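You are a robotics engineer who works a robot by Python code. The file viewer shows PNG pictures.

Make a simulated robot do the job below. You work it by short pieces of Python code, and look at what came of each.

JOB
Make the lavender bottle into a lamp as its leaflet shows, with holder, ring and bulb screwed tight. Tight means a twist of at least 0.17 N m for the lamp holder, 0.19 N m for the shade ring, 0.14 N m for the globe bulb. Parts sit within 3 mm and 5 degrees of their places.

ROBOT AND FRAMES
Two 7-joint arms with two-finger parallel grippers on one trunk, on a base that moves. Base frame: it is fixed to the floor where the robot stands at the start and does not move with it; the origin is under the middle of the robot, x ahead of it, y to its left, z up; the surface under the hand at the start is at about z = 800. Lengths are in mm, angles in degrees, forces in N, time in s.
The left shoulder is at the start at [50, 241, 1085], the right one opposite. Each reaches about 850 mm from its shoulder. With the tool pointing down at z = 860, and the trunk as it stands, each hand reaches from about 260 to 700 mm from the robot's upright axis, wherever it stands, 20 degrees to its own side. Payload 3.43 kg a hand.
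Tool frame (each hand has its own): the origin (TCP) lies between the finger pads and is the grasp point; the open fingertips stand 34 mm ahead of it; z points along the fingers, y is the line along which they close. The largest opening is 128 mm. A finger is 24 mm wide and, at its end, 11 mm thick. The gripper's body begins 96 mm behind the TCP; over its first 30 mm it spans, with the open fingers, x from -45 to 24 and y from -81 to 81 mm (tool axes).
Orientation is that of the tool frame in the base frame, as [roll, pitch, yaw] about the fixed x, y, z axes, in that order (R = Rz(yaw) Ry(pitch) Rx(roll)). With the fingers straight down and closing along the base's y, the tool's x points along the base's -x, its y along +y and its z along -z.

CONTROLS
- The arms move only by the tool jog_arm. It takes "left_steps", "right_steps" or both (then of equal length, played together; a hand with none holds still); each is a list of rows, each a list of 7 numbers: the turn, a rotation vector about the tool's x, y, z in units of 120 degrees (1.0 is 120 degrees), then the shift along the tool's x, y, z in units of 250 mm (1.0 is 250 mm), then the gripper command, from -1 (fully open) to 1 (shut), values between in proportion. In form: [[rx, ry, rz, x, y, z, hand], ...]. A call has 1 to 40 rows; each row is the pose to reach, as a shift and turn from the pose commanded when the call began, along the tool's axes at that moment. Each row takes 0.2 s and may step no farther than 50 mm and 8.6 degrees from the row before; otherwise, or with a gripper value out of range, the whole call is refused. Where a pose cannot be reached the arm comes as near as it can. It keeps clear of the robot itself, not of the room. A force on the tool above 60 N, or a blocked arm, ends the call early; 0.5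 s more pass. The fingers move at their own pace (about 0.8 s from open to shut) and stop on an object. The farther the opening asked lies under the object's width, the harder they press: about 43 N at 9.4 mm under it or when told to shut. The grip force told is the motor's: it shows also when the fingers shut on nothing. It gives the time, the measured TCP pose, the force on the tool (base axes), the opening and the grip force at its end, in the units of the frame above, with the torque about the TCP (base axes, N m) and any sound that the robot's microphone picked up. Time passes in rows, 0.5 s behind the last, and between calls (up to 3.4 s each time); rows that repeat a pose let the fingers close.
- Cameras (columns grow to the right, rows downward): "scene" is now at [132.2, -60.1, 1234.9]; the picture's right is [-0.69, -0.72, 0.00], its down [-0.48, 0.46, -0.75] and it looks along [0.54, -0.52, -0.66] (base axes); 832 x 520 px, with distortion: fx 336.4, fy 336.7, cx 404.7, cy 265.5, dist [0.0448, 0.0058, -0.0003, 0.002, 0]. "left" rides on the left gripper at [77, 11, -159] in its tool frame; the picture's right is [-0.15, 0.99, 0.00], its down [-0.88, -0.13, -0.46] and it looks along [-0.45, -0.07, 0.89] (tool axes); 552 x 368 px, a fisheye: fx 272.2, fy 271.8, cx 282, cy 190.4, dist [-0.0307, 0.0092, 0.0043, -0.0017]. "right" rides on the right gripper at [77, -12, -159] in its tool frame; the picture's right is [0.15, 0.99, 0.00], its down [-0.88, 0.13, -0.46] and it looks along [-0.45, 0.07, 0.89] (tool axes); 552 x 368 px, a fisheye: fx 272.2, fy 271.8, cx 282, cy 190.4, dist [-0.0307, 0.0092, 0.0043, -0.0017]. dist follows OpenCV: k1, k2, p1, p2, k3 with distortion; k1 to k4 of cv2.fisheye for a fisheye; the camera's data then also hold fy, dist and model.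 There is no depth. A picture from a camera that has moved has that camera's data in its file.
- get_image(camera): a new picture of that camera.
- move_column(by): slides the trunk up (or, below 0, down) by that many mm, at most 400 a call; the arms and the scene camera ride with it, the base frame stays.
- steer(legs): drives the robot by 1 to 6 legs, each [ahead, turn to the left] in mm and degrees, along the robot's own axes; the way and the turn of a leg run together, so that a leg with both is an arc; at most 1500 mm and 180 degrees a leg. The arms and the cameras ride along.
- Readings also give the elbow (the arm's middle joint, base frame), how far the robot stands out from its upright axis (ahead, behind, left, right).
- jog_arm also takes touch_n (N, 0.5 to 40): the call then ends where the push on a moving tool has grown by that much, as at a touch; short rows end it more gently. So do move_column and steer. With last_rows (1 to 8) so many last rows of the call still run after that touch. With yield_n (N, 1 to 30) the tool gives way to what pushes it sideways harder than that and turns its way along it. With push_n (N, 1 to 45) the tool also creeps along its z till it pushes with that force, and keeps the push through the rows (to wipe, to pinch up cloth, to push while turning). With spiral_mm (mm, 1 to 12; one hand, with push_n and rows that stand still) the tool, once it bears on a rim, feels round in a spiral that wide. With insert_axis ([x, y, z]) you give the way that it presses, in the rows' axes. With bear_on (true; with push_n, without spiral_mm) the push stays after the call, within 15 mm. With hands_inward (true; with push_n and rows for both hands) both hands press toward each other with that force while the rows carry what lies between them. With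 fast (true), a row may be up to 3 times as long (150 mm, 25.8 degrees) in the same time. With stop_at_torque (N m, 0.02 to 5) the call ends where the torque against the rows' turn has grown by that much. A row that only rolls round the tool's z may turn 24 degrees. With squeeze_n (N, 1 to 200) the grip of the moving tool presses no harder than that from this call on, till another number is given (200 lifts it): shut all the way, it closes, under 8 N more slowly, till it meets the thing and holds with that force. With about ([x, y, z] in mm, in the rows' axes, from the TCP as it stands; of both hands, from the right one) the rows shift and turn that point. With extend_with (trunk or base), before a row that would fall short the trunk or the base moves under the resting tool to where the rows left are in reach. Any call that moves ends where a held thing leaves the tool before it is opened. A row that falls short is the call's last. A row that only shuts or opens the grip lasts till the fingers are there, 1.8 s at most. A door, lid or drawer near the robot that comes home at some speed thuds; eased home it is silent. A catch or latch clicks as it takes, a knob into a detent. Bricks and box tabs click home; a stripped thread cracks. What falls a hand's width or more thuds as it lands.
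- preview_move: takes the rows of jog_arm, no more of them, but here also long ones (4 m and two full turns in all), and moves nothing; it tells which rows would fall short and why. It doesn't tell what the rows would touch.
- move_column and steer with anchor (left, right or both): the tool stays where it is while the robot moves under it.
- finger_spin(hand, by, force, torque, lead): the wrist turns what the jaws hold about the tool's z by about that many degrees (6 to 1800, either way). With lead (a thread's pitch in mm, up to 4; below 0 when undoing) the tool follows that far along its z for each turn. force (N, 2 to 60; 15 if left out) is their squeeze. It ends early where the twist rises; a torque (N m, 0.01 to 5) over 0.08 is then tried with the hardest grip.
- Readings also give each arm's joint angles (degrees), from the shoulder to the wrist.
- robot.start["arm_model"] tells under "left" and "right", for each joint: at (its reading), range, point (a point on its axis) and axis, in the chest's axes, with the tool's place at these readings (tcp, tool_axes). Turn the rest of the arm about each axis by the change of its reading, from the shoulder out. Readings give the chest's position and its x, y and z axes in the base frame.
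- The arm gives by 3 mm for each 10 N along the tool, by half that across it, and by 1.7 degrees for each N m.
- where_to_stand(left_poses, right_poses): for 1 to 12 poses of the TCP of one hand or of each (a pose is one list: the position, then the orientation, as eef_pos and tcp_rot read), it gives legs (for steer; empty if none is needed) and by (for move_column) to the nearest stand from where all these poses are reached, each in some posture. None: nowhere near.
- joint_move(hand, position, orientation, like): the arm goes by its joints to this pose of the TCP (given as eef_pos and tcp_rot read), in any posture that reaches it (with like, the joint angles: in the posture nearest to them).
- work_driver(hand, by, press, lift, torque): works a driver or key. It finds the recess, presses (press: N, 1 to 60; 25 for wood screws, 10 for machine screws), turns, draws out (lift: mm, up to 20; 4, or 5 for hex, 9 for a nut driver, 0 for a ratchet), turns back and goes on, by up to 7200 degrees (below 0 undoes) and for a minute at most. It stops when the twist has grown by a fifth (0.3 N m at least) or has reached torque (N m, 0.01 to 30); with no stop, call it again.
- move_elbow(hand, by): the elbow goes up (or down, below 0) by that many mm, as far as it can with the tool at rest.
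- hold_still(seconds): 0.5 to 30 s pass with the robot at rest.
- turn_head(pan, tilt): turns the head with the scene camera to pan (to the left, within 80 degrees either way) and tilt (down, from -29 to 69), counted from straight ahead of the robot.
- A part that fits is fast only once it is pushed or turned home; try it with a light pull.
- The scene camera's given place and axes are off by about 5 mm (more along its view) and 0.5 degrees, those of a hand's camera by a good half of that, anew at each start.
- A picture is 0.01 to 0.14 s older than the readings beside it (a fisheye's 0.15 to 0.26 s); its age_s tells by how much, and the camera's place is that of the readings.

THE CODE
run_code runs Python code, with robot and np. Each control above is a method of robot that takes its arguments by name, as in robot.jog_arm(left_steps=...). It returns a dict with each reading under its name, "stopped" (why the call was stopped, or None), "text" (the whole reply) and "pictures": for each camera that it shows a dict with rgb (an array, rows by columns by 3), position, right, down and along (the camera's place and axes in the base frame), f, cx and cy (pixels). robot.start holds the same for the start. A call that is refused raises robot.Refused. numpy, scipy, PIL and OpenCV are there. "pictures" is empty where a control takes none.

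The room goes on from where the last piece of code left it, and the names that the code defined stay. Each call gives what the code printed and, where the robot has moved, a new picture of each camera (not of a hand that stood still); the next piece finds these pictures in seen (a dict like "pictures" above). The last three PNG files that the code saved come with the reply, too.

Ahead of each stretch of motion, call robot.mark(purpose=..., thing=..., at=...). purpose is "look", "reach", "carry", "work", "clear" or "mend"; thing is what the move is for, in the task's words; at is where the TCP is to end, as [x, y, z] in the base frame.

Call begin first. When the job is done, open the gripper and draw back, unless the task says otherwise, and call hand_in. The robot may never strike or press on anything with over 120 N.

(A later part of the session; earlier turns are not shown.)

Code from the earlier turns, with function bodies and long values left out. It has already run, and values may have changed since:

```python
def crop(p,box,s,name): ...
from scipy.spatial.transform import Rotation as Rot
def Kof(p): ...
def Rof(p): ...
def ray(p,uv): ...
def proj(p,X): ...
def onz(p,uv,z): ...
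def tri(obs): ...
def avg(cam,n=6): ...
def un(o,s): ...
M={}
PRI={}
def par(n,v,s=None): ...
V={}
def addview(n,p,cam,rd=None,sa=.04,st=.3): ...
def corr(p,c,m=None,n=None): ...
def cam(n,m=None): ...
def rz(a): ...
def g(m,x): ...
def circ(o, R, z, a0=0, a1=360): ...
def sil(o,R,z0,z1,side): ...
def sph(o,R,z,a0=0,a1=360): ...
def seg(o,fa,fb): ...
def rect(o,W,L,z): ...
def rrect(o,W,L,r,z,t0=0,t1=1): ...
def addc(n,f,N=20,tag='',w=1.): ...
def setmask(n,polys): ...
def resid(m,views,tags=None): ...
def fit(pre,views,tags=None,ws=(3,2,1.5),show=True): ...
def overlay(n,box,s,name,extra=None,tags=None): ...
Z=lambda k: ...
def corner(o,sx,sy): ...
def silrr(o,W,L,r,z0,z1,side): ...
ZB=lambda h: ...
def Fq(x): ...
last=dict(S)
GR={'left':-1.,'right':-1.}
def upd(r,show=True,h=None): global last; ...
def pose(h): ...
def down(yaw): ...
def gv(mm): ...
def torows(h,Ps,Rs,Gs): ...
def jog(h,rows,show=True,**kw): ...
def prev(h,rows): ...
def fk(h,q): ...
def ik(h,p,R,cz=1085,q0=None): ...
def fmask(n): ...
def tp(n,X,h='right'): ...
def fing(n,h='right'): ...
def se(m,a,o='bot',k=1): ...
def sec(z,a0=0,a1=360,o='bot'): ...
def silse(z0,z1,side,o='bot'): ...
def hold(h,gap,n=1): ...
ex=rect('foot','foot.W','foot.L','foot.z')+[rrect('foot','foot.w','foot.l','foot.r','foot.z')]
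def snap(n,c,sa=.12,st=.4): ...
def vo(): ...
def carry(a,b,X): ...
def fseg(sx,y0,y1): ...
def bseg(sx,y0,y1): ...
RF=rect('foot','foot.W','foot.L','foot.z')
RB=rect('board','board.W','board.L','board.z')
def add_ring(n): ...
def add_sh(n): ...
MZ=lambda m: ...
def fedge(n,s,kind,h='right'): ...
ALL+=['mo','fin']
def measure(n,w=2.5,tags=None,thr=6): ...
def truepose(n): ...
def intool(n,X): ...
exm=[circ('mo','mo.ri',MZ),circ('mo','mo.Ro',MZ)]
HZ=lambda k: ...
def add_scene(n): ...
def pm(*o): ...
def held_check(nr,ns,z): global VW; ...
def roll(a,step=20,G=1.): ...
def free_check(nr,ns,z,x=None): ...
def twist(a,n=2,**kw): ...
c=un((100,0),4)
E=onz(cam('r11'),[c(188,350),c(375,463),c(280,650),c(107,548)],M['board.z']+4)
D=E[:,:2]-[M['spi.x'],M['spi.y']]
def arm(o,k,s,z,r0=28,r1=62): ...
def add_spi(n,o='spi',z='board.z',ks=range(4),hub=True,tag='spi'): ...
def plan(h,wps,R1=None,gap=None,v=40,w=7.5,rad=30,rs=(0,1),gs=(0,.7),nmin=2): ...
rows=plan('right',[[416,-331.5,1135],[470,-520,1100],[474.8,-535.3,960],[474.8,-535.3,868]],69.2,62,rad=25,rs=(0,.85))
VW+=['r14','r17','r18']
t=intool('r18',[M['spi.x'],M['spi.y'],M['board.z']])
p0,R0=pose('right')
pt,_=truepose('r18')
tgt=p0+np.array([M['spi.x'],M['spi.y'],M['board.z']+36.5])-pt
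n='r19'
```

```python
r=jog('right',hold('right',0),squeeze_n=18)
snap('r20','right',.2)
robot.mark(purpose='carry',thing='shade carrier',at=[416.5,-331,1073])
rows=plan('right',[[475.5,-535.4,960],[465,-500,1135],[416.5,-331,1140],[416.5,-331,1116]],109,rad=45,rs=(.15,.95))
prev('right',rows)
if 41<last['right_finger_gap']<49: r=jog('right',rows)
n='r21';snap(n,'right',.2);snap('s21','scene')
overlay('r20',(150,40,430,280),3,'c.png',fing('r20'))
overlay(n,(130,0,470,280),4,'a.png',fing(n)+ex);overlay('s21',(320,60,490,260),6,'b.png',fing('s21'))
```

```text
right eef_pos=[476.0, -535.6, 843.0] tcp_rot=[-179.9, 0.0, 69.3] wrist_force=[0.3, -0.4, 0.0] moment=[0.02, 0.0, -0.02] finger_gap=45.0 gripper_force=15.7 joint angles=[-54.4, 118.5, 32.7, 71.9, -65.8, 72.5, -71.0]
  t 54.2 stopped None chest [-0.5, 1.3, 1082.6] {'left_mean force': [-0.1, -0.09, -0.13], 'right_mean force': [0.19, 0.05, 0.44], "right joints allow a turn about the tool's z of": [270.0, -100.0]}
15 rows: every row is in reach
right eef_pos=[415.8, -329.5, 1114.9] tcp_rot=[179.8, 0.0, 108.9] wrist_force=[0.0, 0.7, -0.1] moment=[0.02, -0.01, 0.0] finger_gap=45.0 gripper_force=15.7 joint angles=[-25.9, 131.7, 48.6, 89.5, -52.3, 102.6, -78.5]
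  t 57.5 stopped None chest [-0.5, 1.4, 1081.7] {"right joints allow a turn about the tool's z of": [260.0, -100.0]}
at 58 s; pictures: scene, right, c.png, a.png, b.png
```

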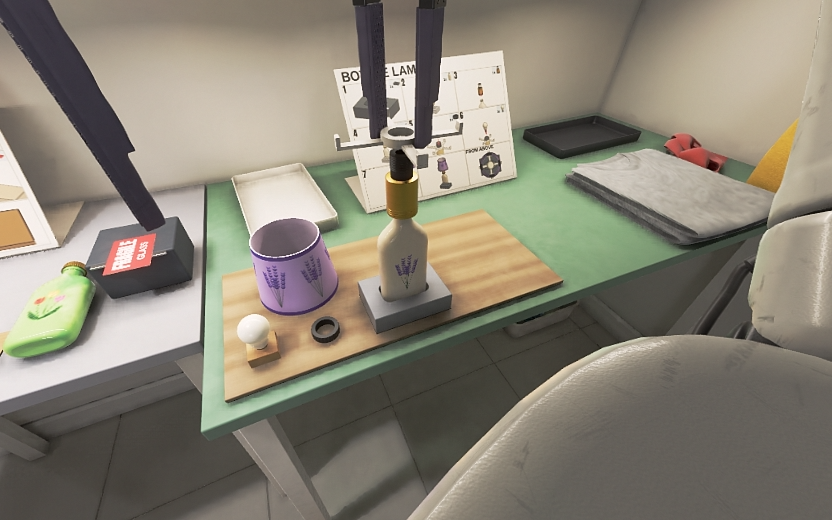

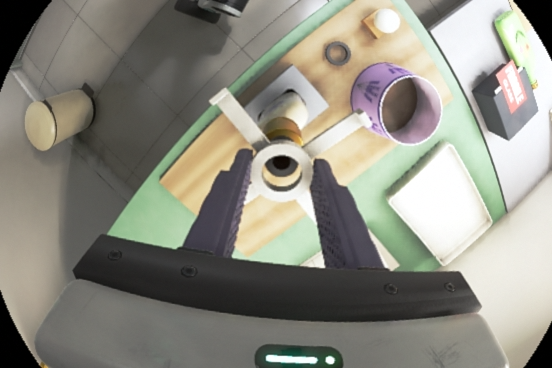

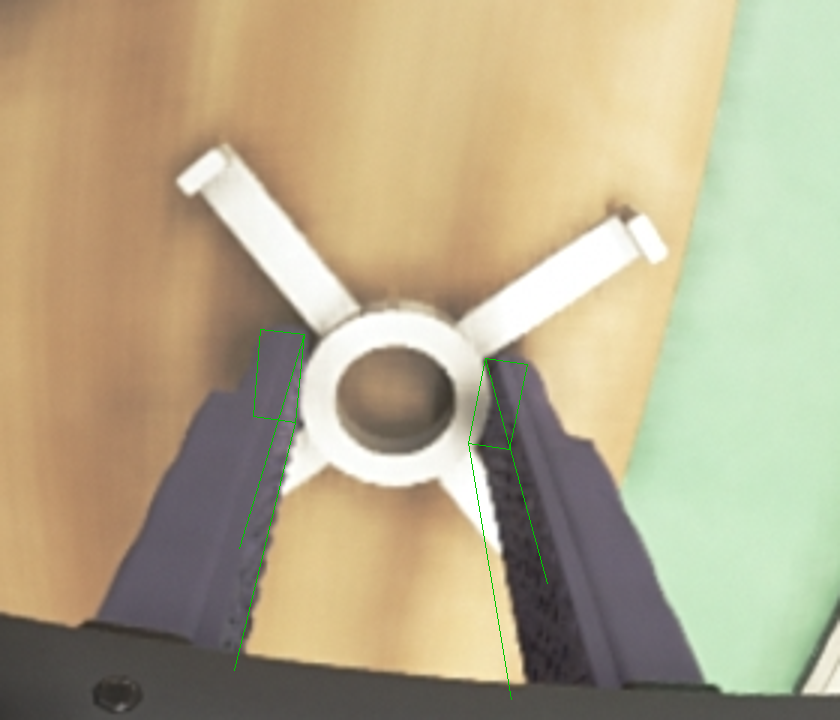

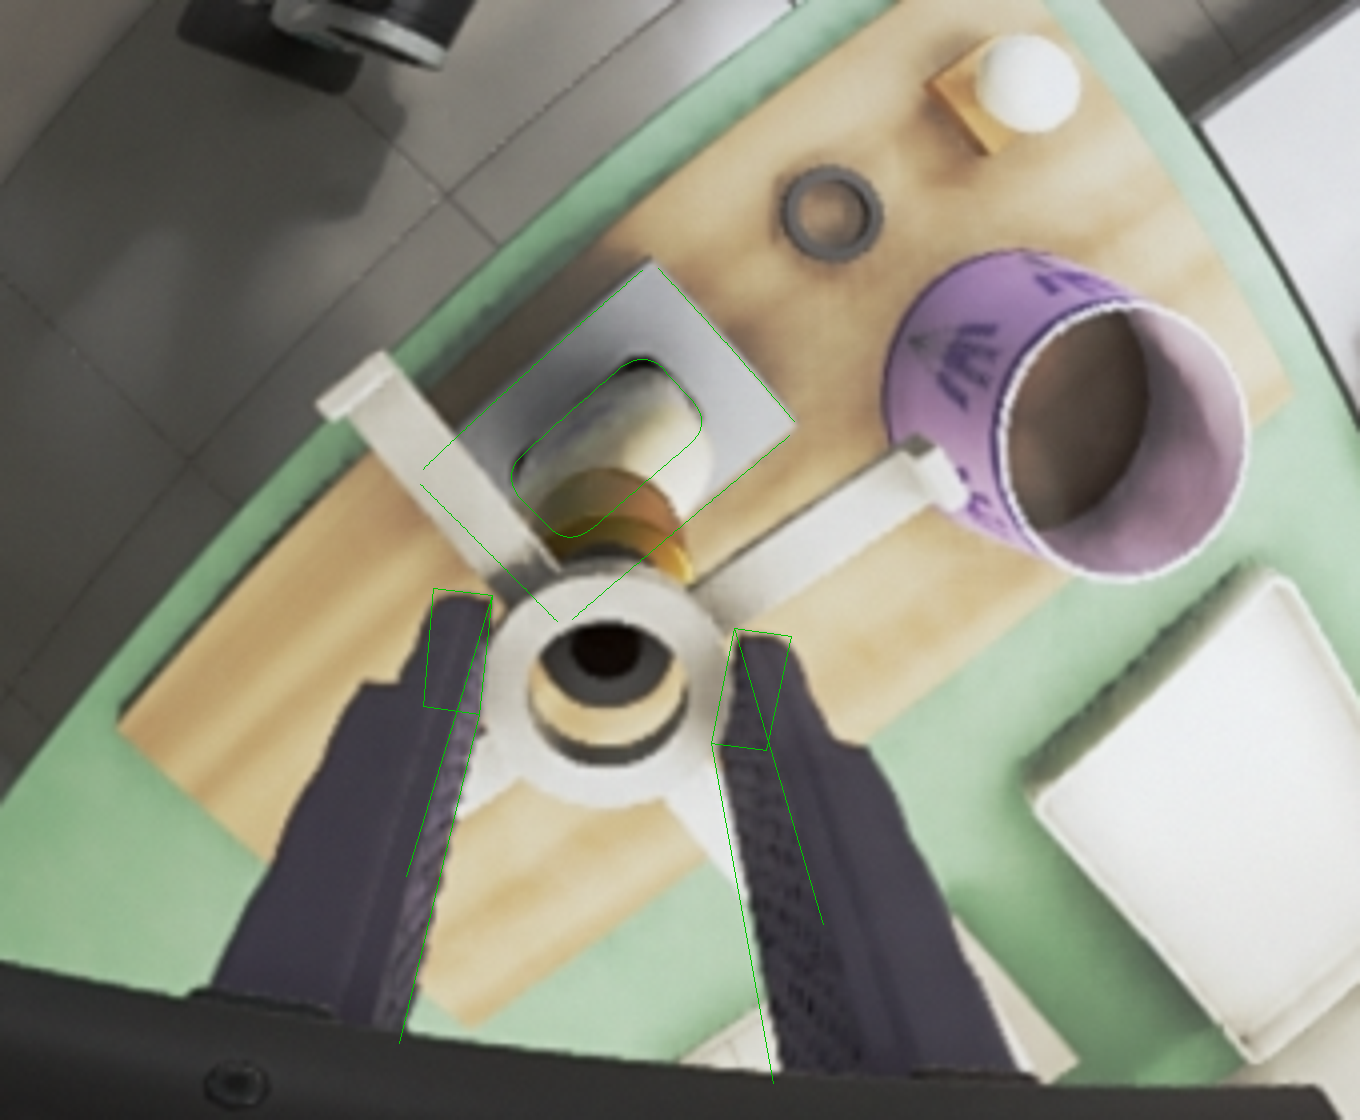

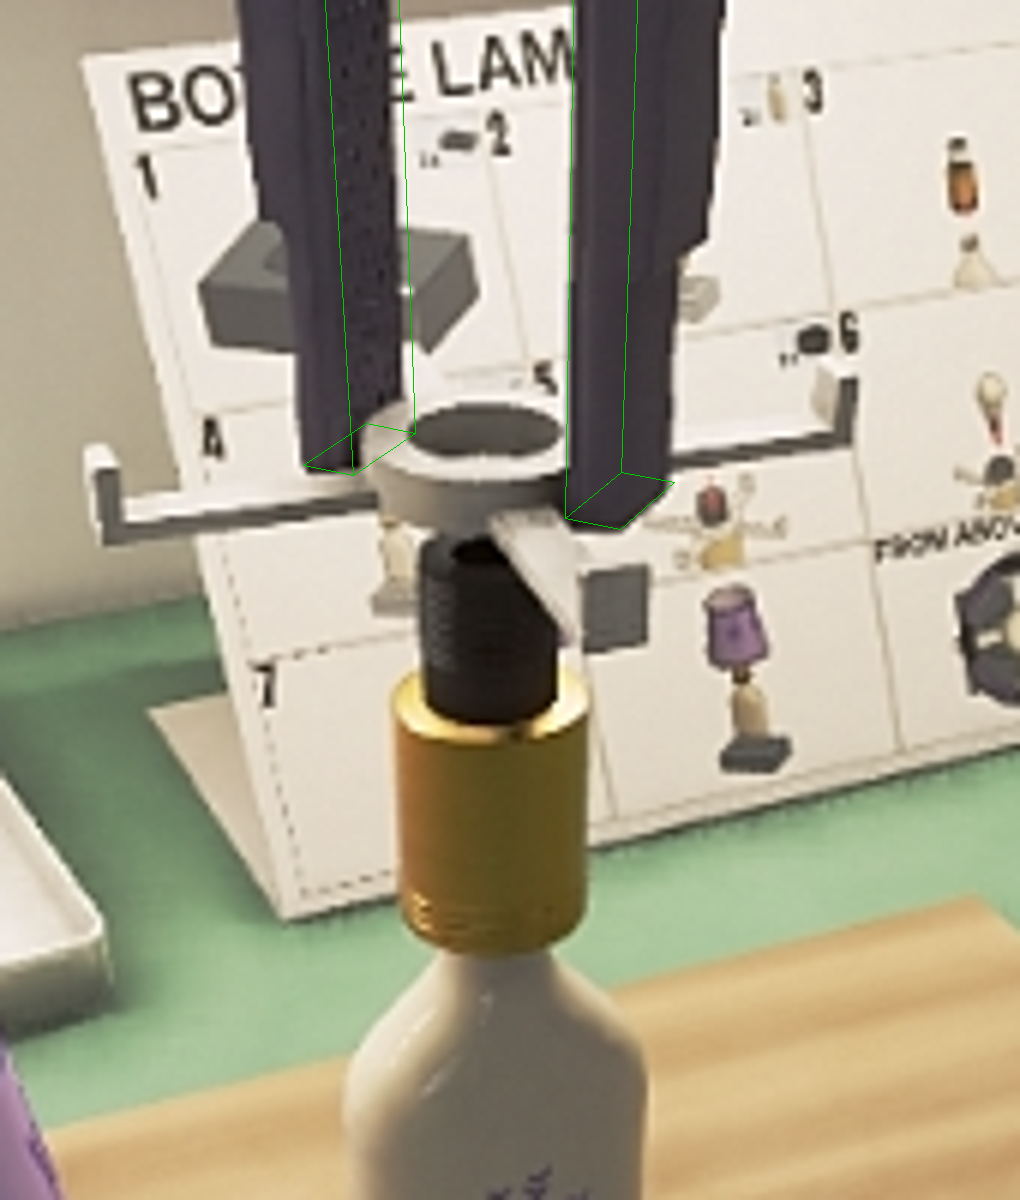

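```python
par('L.x',416.5);par('L.y',-330.5);par('L.z',984.5,2)
LZ=lambda k,o='L':(lambda m:m[o+'.z']+g(m,k))
def add_hold_s(n,o='L',top=True,stub=True,body=True):
    if top: addc(n,circ(o,'hold.r',LZ('hold.h2',o)),14,'L');addc(n,circ(o,'hold.R2',LZ('hold.h2',o),110,250),8,'L')
    if stub: addc(n,[sil(o,'hold.R2',LZ(62,o),LZ(78,o),s) for s in (1,-1)],6,'L')
    if body: addc(n,[sil(o,'hold.R1',LZ(3,o),LZ(45,o),s) for s in (1,-1)],10,'L');addc(n,circ(o,'hold.R1',LZ(.7,o),-80,80),14,'L')
n='s18';add_scene(n);add_ring(n);add_sh(n);add_hold_s(n)
n='s21';add_scene(n);add_ring(n);add_sh(n);add_hold_s(n,top=False,stub=False);addc(n,circ('L','hold.R2',LZ('hold.h1'),-70,70),10,'L')
par('hs.x',416);par('hs.y',-329.5);par('hs.z',1078,2);par('hs.a',63.9)
addc(n,circ('hs','spi.Ri',LZ('spi.h','hs')),20,'hs')
n='r21';add_ring(n);add_sh(n);addc(n,[RB[0],RB[2],bseg(-1,60,280),bseg(-1,-280,-130)],16,'board');addc(n,[RF[2],fseg(1,20,65)],12,'foot');addc(n,sph('bulb','bulb.R','bulb.z',-110,110),20,'bulb')
addc(n,circ('L','hold.r',LZ('hold.h2'),80,280),12,'L');addc(n,circ('L','hold.R2',LZ('hold.h2'),115,245),12,'L');addc(n,circ('L','hold.R1',LZ(.7),-60,60),12,'L')
addc(n,circ('hs','spi.Ri',LZ('spi.h','hs')),24,'hs');add_spi(n,'hs','hs.z',[0,1],False,'hs')
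vs=['s18','s21','r21'];fit(['L','hs']+vs,vs,ws=(3,2,1.5))
print(intool('r21',[M['hs.x'],M['hs.y'],M['hs.z']]))
overlay('r21',(200,80,380,220),7,'a.png');overlay('s21',(360,110,450,230),9,'b.png')
```

```text
cost 32.7 n 773 | L.x=416.95±0.28, L.y=-330.56±0.28, L.z=984.59±0.34, hs.x=417.13±0.35, hs.y=-331.59±0.36, hs.z=1077.53±0.43, hs.a=62.69±0.32
[-1.82  0.23 37.75]
at 58 s; pictures: a.png, b.png
```

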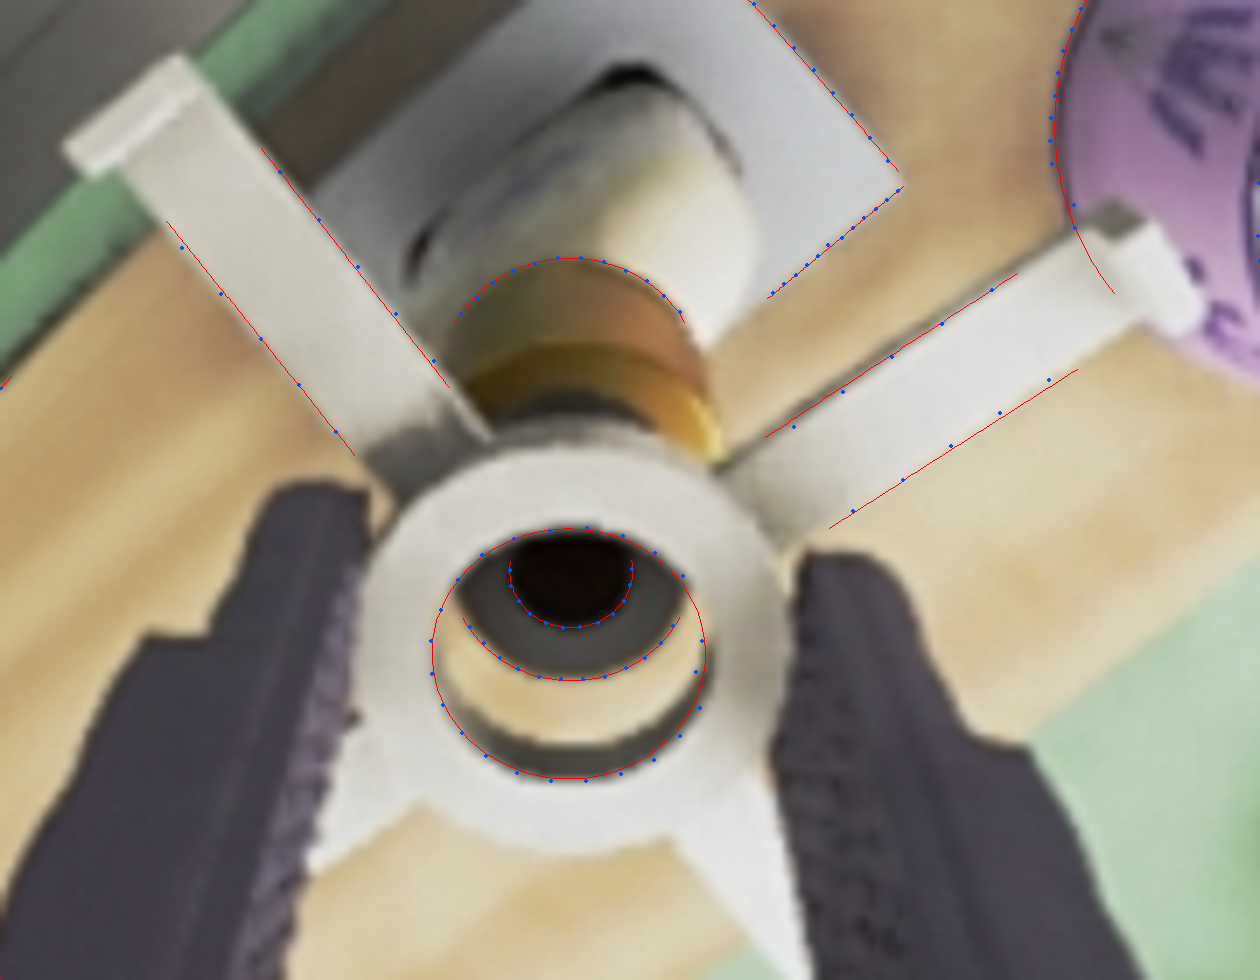

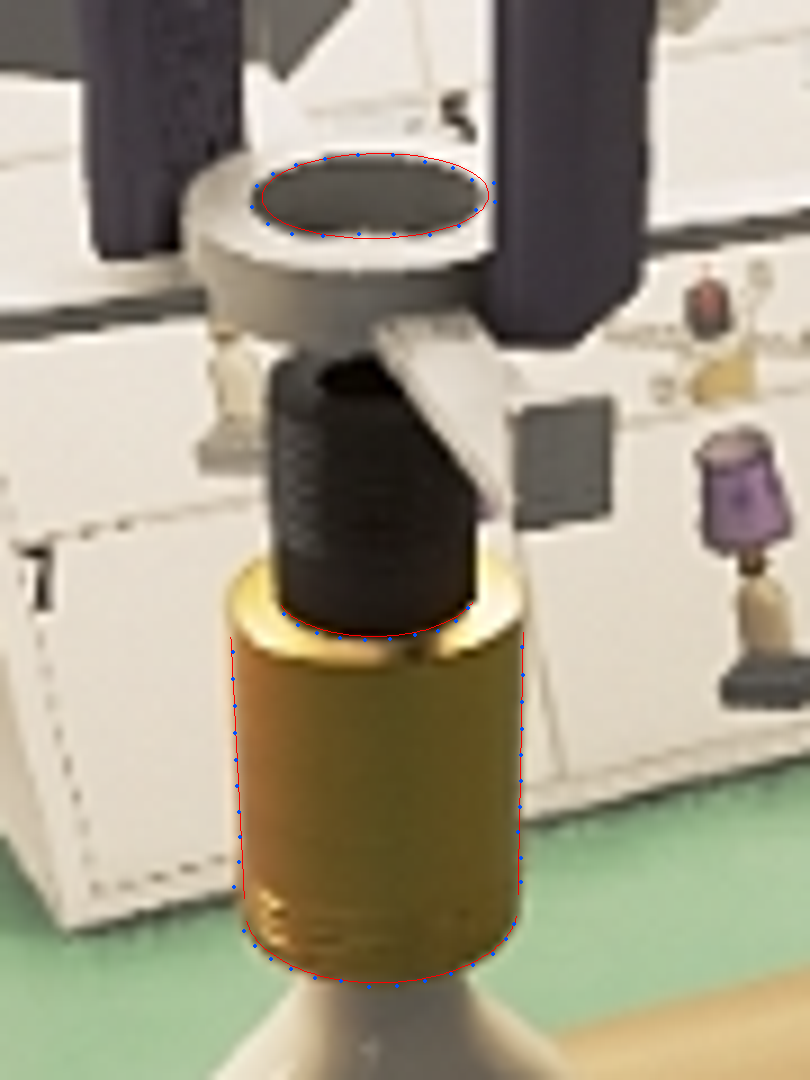

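```python
CT=[];CR=[]
for n,v in V.items():
    if v['cam']=='right':
        rd=v['rd'];R=Rot.from_euler('xyz',rd['right_tcp_rot'],degrees=True)
        t=R.inv().apply(v['p']['position']-rd['right_eef_pos']);rr=(R.inv()*Rot.from_matrix(Rof(v['p'])))
        x,Rr,_=fk('right',rd['right_joint angles']);x=x+rd['chest position']
        CT.append(t);CR.append(rr)
        print(n,t,rr.as_euler('xyz',degrees=True),'fk-eef',x-rd['right_eef_pos'],'fk-cam',x-(v['p']['position']-R.apply([77,-12,-159])))
print(np.mean(CT,0),np.std(CT,0))
```

```text
r0 [  74.6   -13.12 -159.12] [-27.11  -0.06  81.61] fk-eef [ 1.26 -1.3   0.91] fk-cam [-1.14 -0.18  0.79]
r1 [  76.27   -9.94 -158.58] [-27.13  -0.03  81.59] fk-eef [ 0.37 -0.52  0.19] fk-cam [-1.23  0.96  0.6 ]
r2 [  78.16  -10.4  -158.4 ] [-27.13   0.03  81.48] fk-eef [ 0.5   0.76 -0.22] fk-cam [-1.4   0.25  0.38]
r3 [  78.13  -10.22 -158.42] [-27.11  -0.03  81.47] fk-eef [1.   1.28 0.34] fk-cam [-1.06  0.87  0.92]
r4 [  77.02   -8.93 -156.9 ] [-26.99  -0.01  81.62] fk-eef [ 0.83  0.05 -0.26] fk-cam [-2.05  1.09  1.85]
r5 [  77.02   -8.93 -156.9 ] [-26.99  -0.01  81.62] fk-eef [ 0.83  0.05 -0.26] fk-cam [-2.05  1.09  1.85]
r6 [  77.3   -11.03 -158.8 ] [-27.08  -0.1   81.63] fk-eef [-0.19  1.1   0.69] fk-cam [-1.21  1.17  0.87]
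r7 [  76.89  -10.72 -158.68] [-27.14   0.02  81.71] fk-eef [-0.78  1.57  0.35] fk-cam [-2.06  1.67  0.69]
r8 [  75.64  -10.31 -158.13] [-27.17   0.07  81.64] fk-eef [-0.08  1.72 -0.52] fk-cam [-1.93  0.59  0.34]
r9 [  76.43  -11.82 -159.28] [-27.19  -0.13  81.53] fk-eef [0.05 0.53 0.42] fk-cam [-0.55  0.56  0.14]
r10 [  77.28  -10.64 -158.78] [-27.21  -0.07  81.6 ] fk-eef [-0.79  1.49  0.46] fk-cam [-0.99  0.12  0.68]
r11 [  76.36  -12.29 -159.6 ] [-27.08   0.09  81.64] fk-eef [-0.98  0.53  1.22] fk-cam [-1.64  0.76  0.62]
r12 [  75.51  -12.09 -157.5 ] [-27.13   0.03  81.62] fk-eef [-0.59  0.87  0.08] fk-cam [-2.09  0.84  1.58]
r13 [  75.2   -13.12 -157.6 ] [-26.97  -0.    81.54] fk-eef [-0.07  0.72 -0.01] fk-cam [-1.97  1.68  1.39]
r14 [  76.41  -11.87 -157.34] [-27.11  -0.01  81.73] fk-eef [-0.41  1.43 -0.27] fk-cam [-0.75  0.93  1.39]
r15 [  75.93  -11.55 -157.62] [-27.07   0.05  81.56] fk-eef [ 0.81  0.82 -0.01] fk-cam [-0.22  0.27  1.36]
r17 [  77.91  -12.5  -158.62] [-27.06  -0.    81.61] fk-eef [-1.11  1.5   0.9 ] fk-cam [-2.14  1.66  1.27]
r18 [  77.41   -9.   -157.88] [-27.13   0.04  81.61] fk-eef [-0.26  0.35 -1.26] fk-cam [-3.2   1.02 -0.14]
r19 [  78.07  -10.11 -158.88] [-27.15   0.04  81.64] fk-eef [-1.26  1.28 -1.4 ] fk-cam [-3.41  0.95 -1.28]
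r20 [  78.07  -10.11 -158.78] [-27.16   0.04  81.63] fk-eef [-1.03  1.78 -1.07] fk-cam [-3.17  1.45 -0.85]
r21 [  75.64  -10.76 -158.34] [-27.08  -0.06  81.61] fk-eef [-0.74  1.23 -1.45] fk-cam [-2.36  2.11 -0.8 ]
[  76.73  -10.93 -158.29] [1.03 1.25 0.74]
at 58 s; pictures: none, as the robot has not moved
```

```python
CAMT=np.array([77,-11.6,-159.]);CAMR=Rot.concatenate(CR).mean()
def nomtool(p):
    R=Rot.from_matrix(Rof(p))*CAMR.inv();return p['position']-R.apply(CAMT),R
def tp(n,X,h='right'):
    if V[n]['cam']=='right': p,R=nomtool(V[n]['p']);return p+R.apply(X)
    rd=V[n]['rd']; return np.array(rd[h+'_eef_pos'])+Rot.from_euler('xyz',rd[h+'_tcp_rot'],degrees=True).apply(X)
def truepose(n):
    v=V[n];A=corr(v['p'],'right');B=cam(n);D=Rof(B)@Rof(A).T;p,R=nomtool(v['p'])
    return B['position']+D@(p-A['position']),Rot.from_matrix(D)*R
def pose(h):
    if h=='right': return nomtool(robot.get_image(camera='right')['pictures']['right'])
    return np.array(last[h+'_eef_pos'],float),Rot.from_euler('xyz',last[h+'_tcp_rot'],degrees=True)
fit(['fin'],['r1','r2','r7','r8'],['fin'],ws=(3,2))
print(intool('r21',[M['hs.x'],M['hs.y'],M['hs.z']]),intool('r11',[M['hh.x'],M['hh.y'],M['hh.z']]),intool('r19',[M['spi.x'],M['spi.y'],M['board.z']]))
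p0,R0=pose('right');d=np.array([-.2,.9,0])
r=jog('right',plan('right',[p0+d-[0,0,6],p0+d-[0,0,46]],down(109.5),v=4.5,rad=2,rs=(0,.2)),touch_n=3)
print(pose('right')[0]-p0)
n='r22';snap(n,'right',.2);snap('s22','scene')
overlay(n,(200,80,380,220),6,'a.png');overlay('s22',(320,90,490,260),6,'b.png')
```

```text
cost 3.0 n 75 | fin.dy=0.46±0.17, fin.dx=12.70±0.27, fin.z=34.12±0.68, fin.c=0.04±0.11
[-0.51 -0.4  37.06] [ 1.4  -0.01 48.48] [-0.54 -1.57 37.4 ]
right eef_pos=[416.6, -328.6, 1101.5] tcp_rot=[179.9, 0.0, 109.4] wrist_force=[-0.2, 0.0, 0.3] moment=[0.02, 0.0, -0.01] finger_gap=44.6 gripper_force=15.6 joint angles=[-26.5, 131.0, 48.0, 91.5, -52.9, 100.8, -78.3]
  t 59.2 stopped stopped in row 6 (right hand): the force on the tool changed by as much as was asked; the commanded pose now lies on the row's line, as far along as the tool got chest [0.1, 0.1, 1082.6] {"right joints allow a turn about the tool's z of": [260.0, -100.0], 'stopped in row 6 (right hand)': "the force on the tool changed by as much as was asked; the commanded pose now lies on the row's line, as far along as the tool got"}
[  1.89   1.91 -12.77]
at 59 s; pictures: scene, right, a.png, b.png
```

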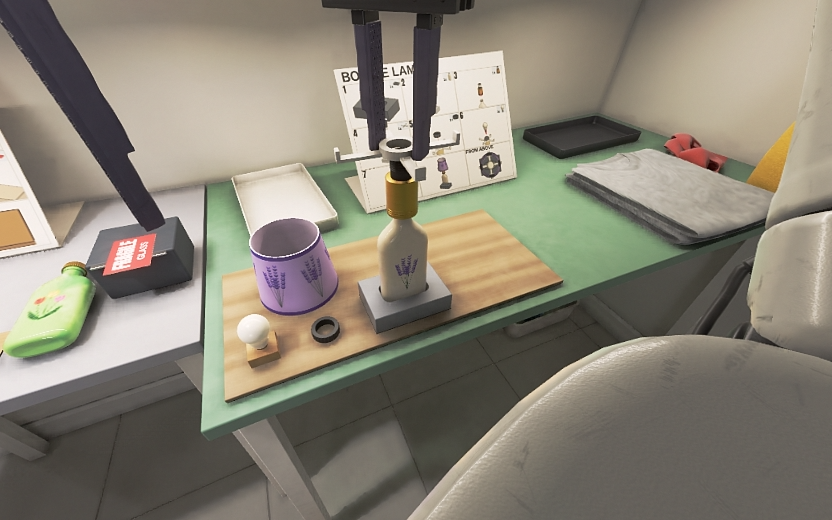

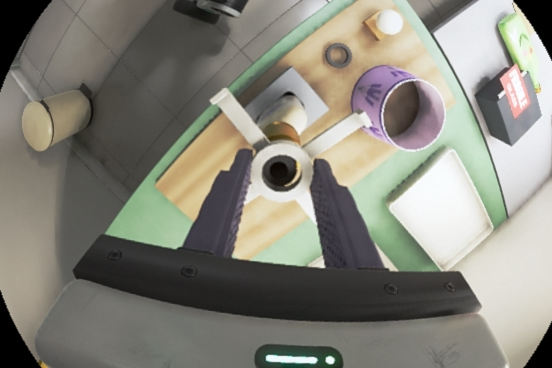

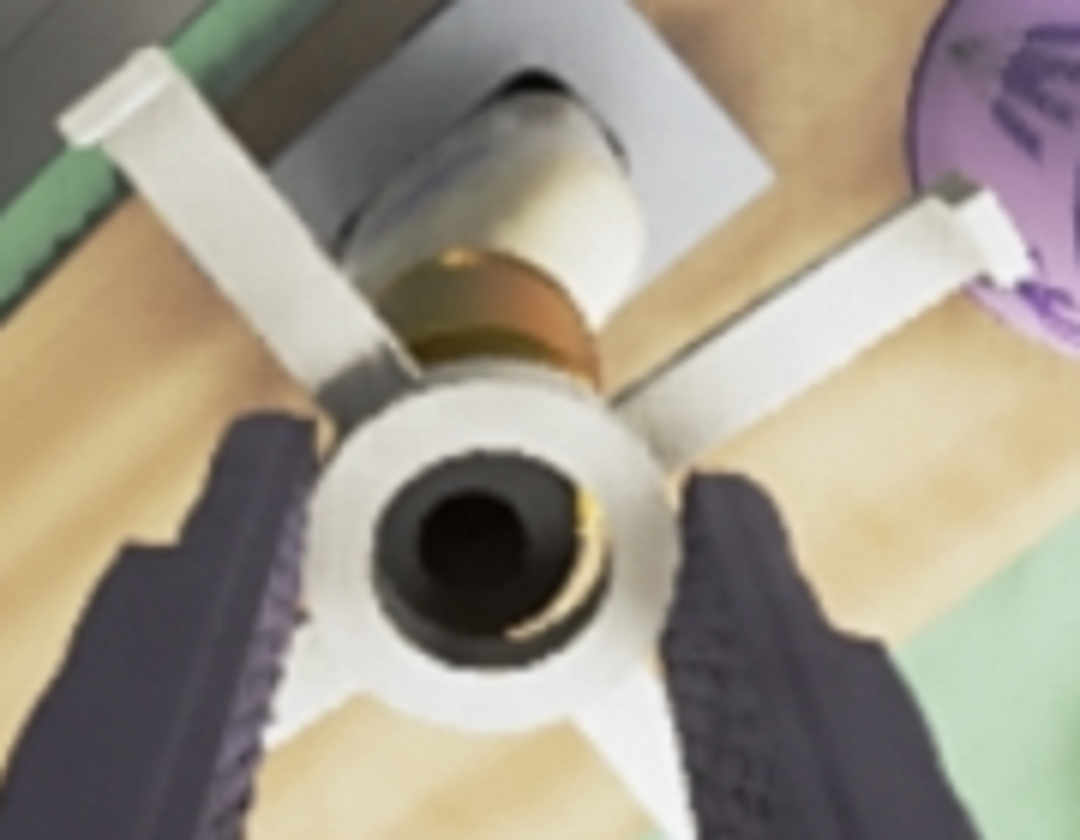

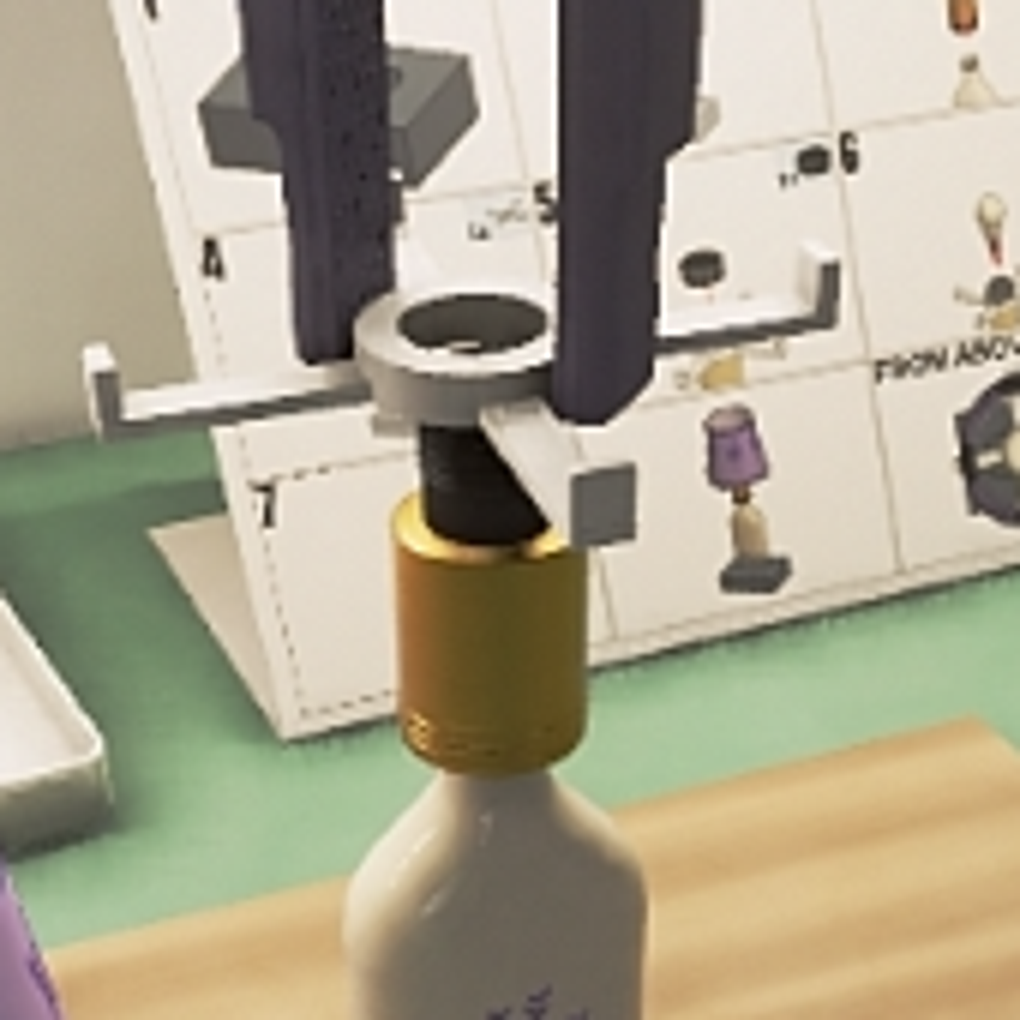

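```python
def spi_check(nr,ns):
    o='h'+nr;p0=pose('right')[0];par(o+'.x',p0[0]+.3);par(o+'.y',p0[1]-.6);par(o+'.z',p0[2]-37.1,.7);par(o+'.a',63.5)
    n=ns;add_scene(n);add_ring(n);add_sh(n);add_hold_s(n,top=False,stub=False);addc(n,circ(o,'spi.Ri',LZ('spi.h',o)),20,'hs')
    n=nr;add_ring(n);add_sh(n);addc(n,[RB[0],RB[2],bseg(-1,60,280),bseg(-1,-280,-130)],16,'board');addc(n,[RF[2],fseg(1,20,65)],12,'foot')
    addc(n,circ('L','hold.r',LZ('hold.h2')),16,'L');addc(n,circ('L','hold.R1',LZ(.7),-60,60),12,'L')
    addc(n,circ(o,'spi.Ri',LZ('spi.h',o)),24,'hs');add_spi(n,o,o+'.z',[0,1],False,'hs')
    fit([o,nr,ns],[nr,ns],ws=(3,2,1.5));d=np.array([M['L.x']-M[o+'.x'],M['L.y']-M[o+'.y'],M['L.z']+M['hold.h2']-M[o+'.z']]);print('to go',d,pose('right')[0]);return d
M['spi.Ri']=14.7
d=spi_check('r22','s22')
overlay('r22',(200,80,380,220),6,'a.png')
```

```text
cost 16.9 n 457 | hr22.x=418.80±0.29, hr22.y=-328.78±0.29, hr22.z=1064.12±0.35, hr22.a=63.58±0.30
to go [-1.85 -1.78  1.73] [ 418.75 -328.62 1101.44]
at 59 s; pictures: a.png
```

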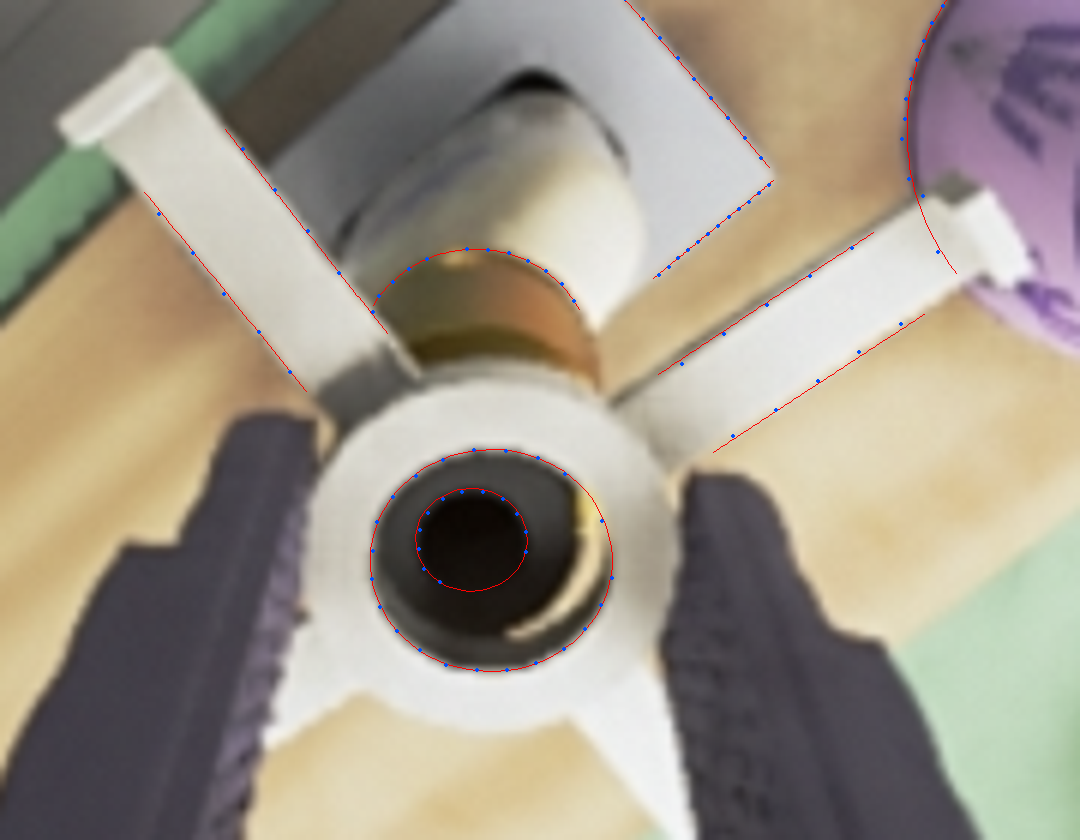

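```python
def rel(ds,G=None,h='right',**kw):
    p0,R0=pose(h);G=GR[h] if G is None else G
    return jog(h,torows(h,[p0+np.array(d) for d in ds],[R0]*len(ds),[G]*len(ds)),**kw)
r=rel([[-1.85,-1.8,.6]]*2)
snap('r23','right',.2);snap('s23','scene');d=spi_check('r23','s23')
overlay('r23',(200,80,380,220),6,'a.png')
```

```text
right eef_pos=[414.0, -330.8, 1103.2] tcp_rot=[179.8, -0.1, 109.3] wrist_force=[0.2, 1.0, 0.0] moment=[0.01, -0.02, -0.03] finger_gap=44.6 gripper_force=15.6 joint angles=[-26.1, 130.5, 47.9, 91.7, -53.0, 101.1, -78.3]
  t 59.6 stopped None chest [0.1, -0.0, 1082.7] {"right joints allow a turn about the tool's z of": [260.0, -100.0]}
cost 21.8 n 453 | hr23.x=417.10±0.31, hr23.y=-330.25±0.34, hr23.z=1065.12±0.40, hr23.a=63.38±0.30
to go [-0.15 -0.32  0.73] [ 415.54 -330.43 1102.44]
at 60 s; pictures: scene, a.png
```

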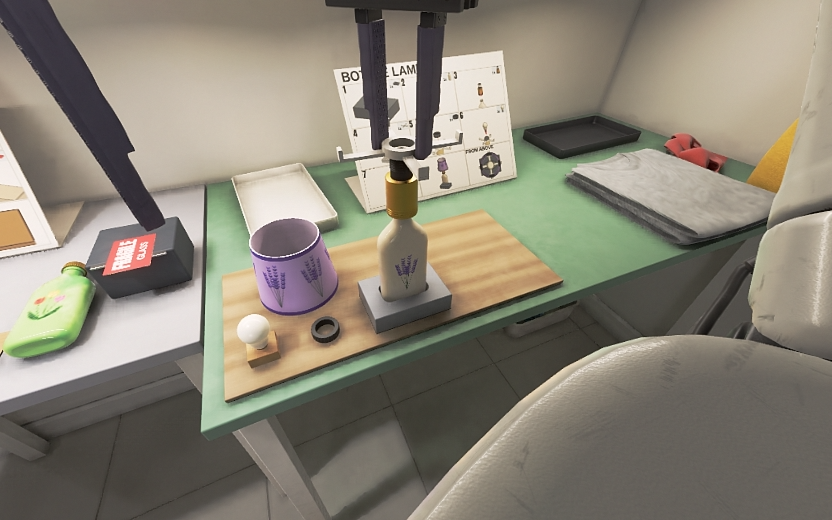

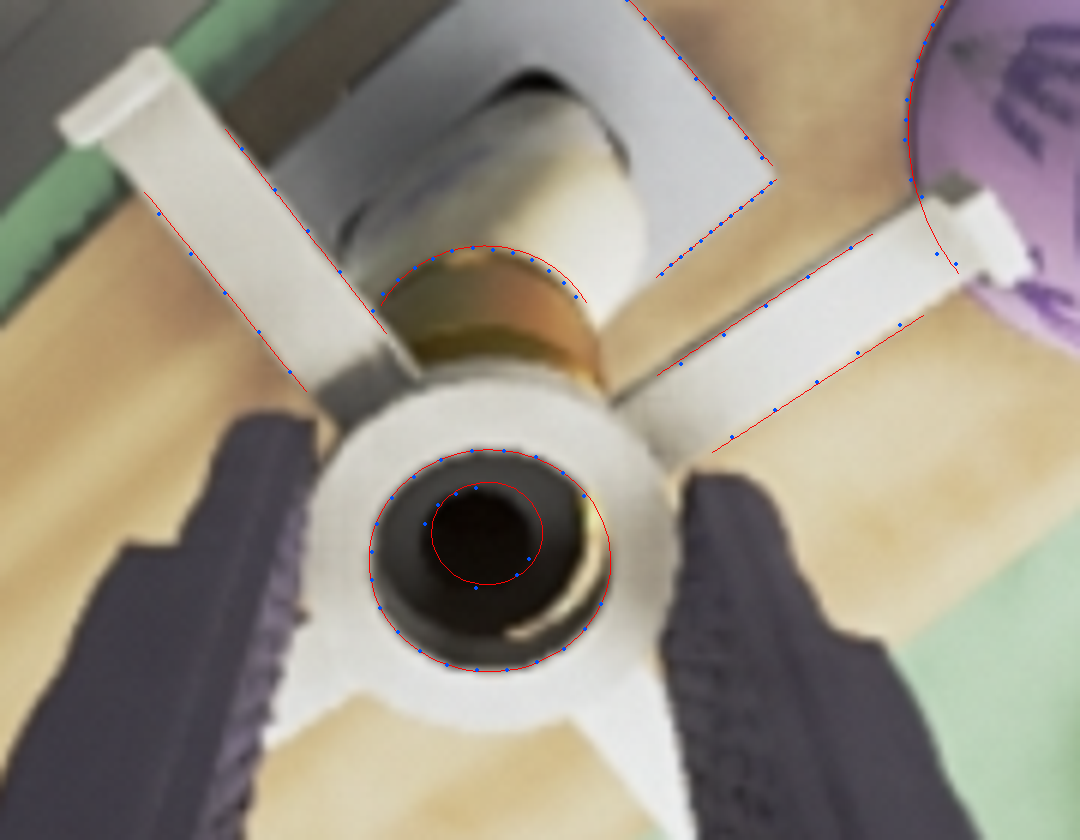

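```python
r=upd(robot.hold_still(seconds=.5),True,'right')
snap('r24','right',.2);snap('s24','scene');d=spi_check('r24','s24')
overlay('r24',(200,80,380,220),6,'a.png');overlay('s24',(360,110,450,230),8,'b.png')
```

```text
right eef_pos=[414.2, -330.6, 1103.3] tcp_rot=[179.8, 0.0, 109.3] wrist_force=[0.2, -0.1, -0.1] moment=[0.0, -0.03, 0.0] finger_gap=44.6 gripper_force=15.7 joint angles=[-26.1, 130.6, 47.9, 91.7, -53.0, 101.1, -78.3]
  t 60.1 stopped None chest [0.2, 0.1, 1082.7] {'left_mean force': [-0.13, 0.18, 0.03], 'right_mean force': [0.04, -0.2, -0.21]}
cost 16.9 n 456 | hr24.x=416.54±0.29, hr24.y=-330.78±0.28, hr24.z=1065.24±0.36, hr24.a=63.54±0.29
to go [0.41 0.22 0.61] [ 415.71 -330.26 1102.58]
at 60 s; pictures: scene, a.png, b.png
```

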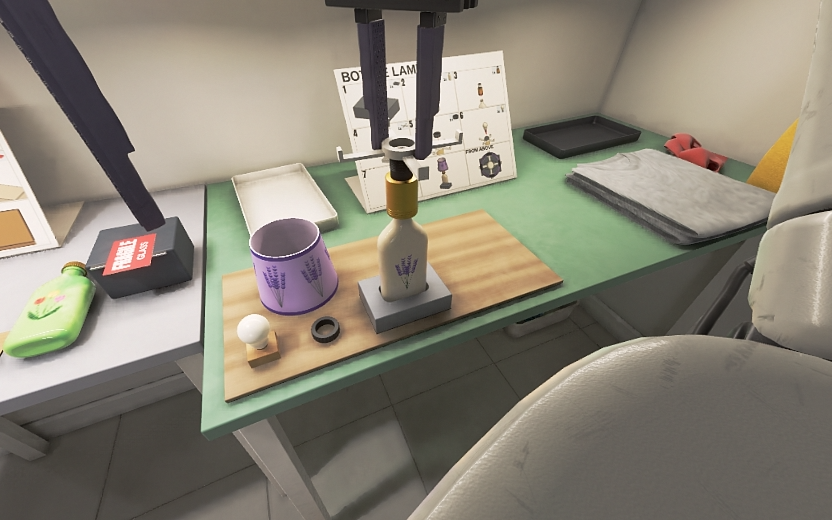

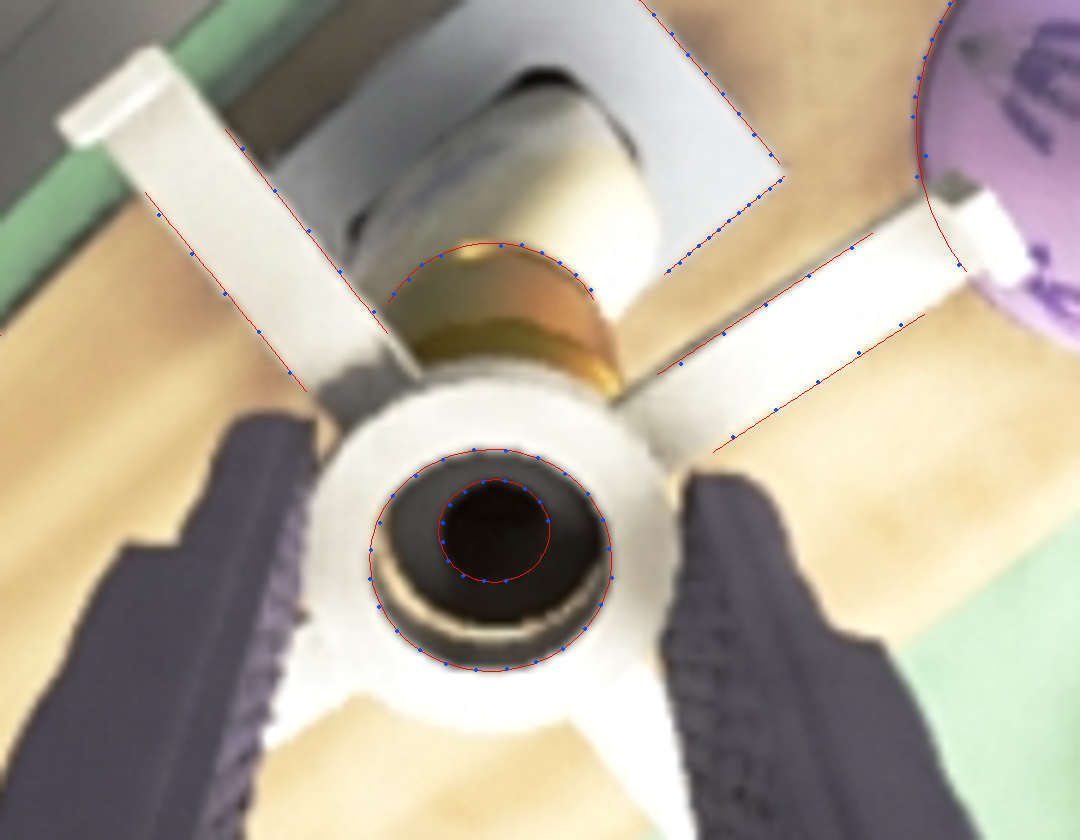

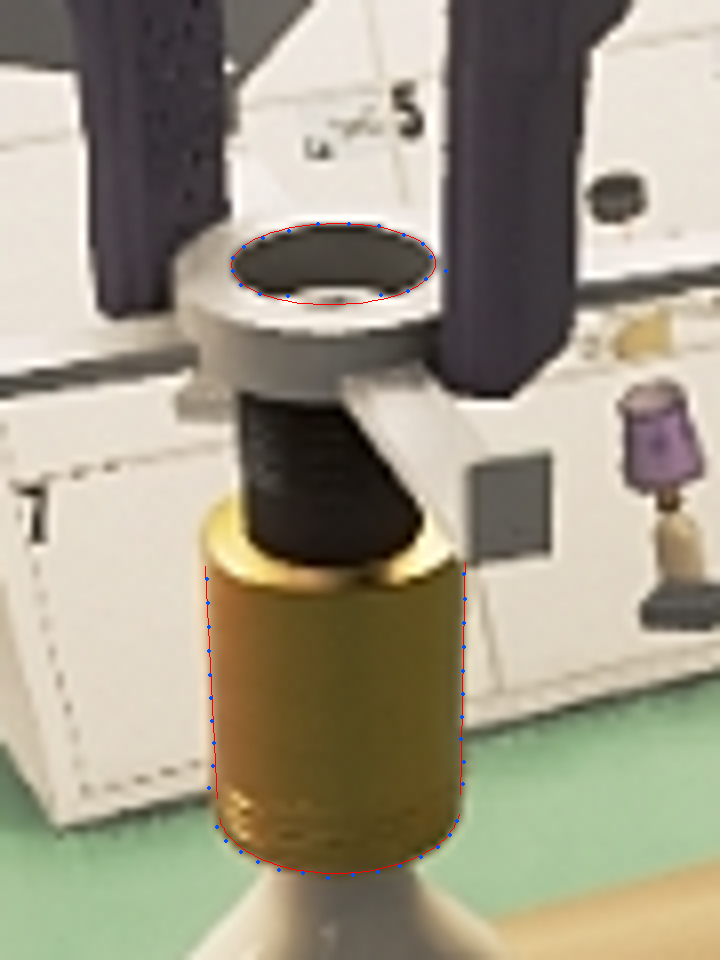

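```python
p0=pose('right')[0]
r=rel([[0,0,-z] for z in (1.5,3.5,6,10,14.5,19,23.5,27,30,32,34,36)],touch_n=3)
print(pose('right')[0]-p0)
n='r25';snap(n,'right',.2);snap('s25','scene')
overlay(n,(200,80,380,220),6,'a.png');overlay('s25',(320,90,490,260),6,'b.png')
```

```text
right eef_pos=[414.2, -331.1, 1101.4] tcp_rot=[179.8, 0.0, 109.3] wrist_force=[0.3, -0.1, 0.1] moment=[-0.01, -0.01, -0.01] finger_gap=44.6 gripper_force=15.8 joint angles=[-26.0, 130.5, 47.8, 91.9, -53.0, 101.0, -78.3]
  t 61.2 stopped stopped in row 3 (right hand): the force on the tool changed by as much as was asked; the commanded pose now lies on the row's line, as far along as the tool got chest [0.1, 0.1, 1082.7] {"right joints allow a turn about the tool's z of": [260.0, -100.0], 'stopped in row 3 (right hand)': "the force on the tool changed by as much as was asked; the commanded pose now lies on the row's line, as far along as the tool got"}
[ 1.5  -1.29 -0.95]
at 61 s; pictures: scene, a.png, b.png
```

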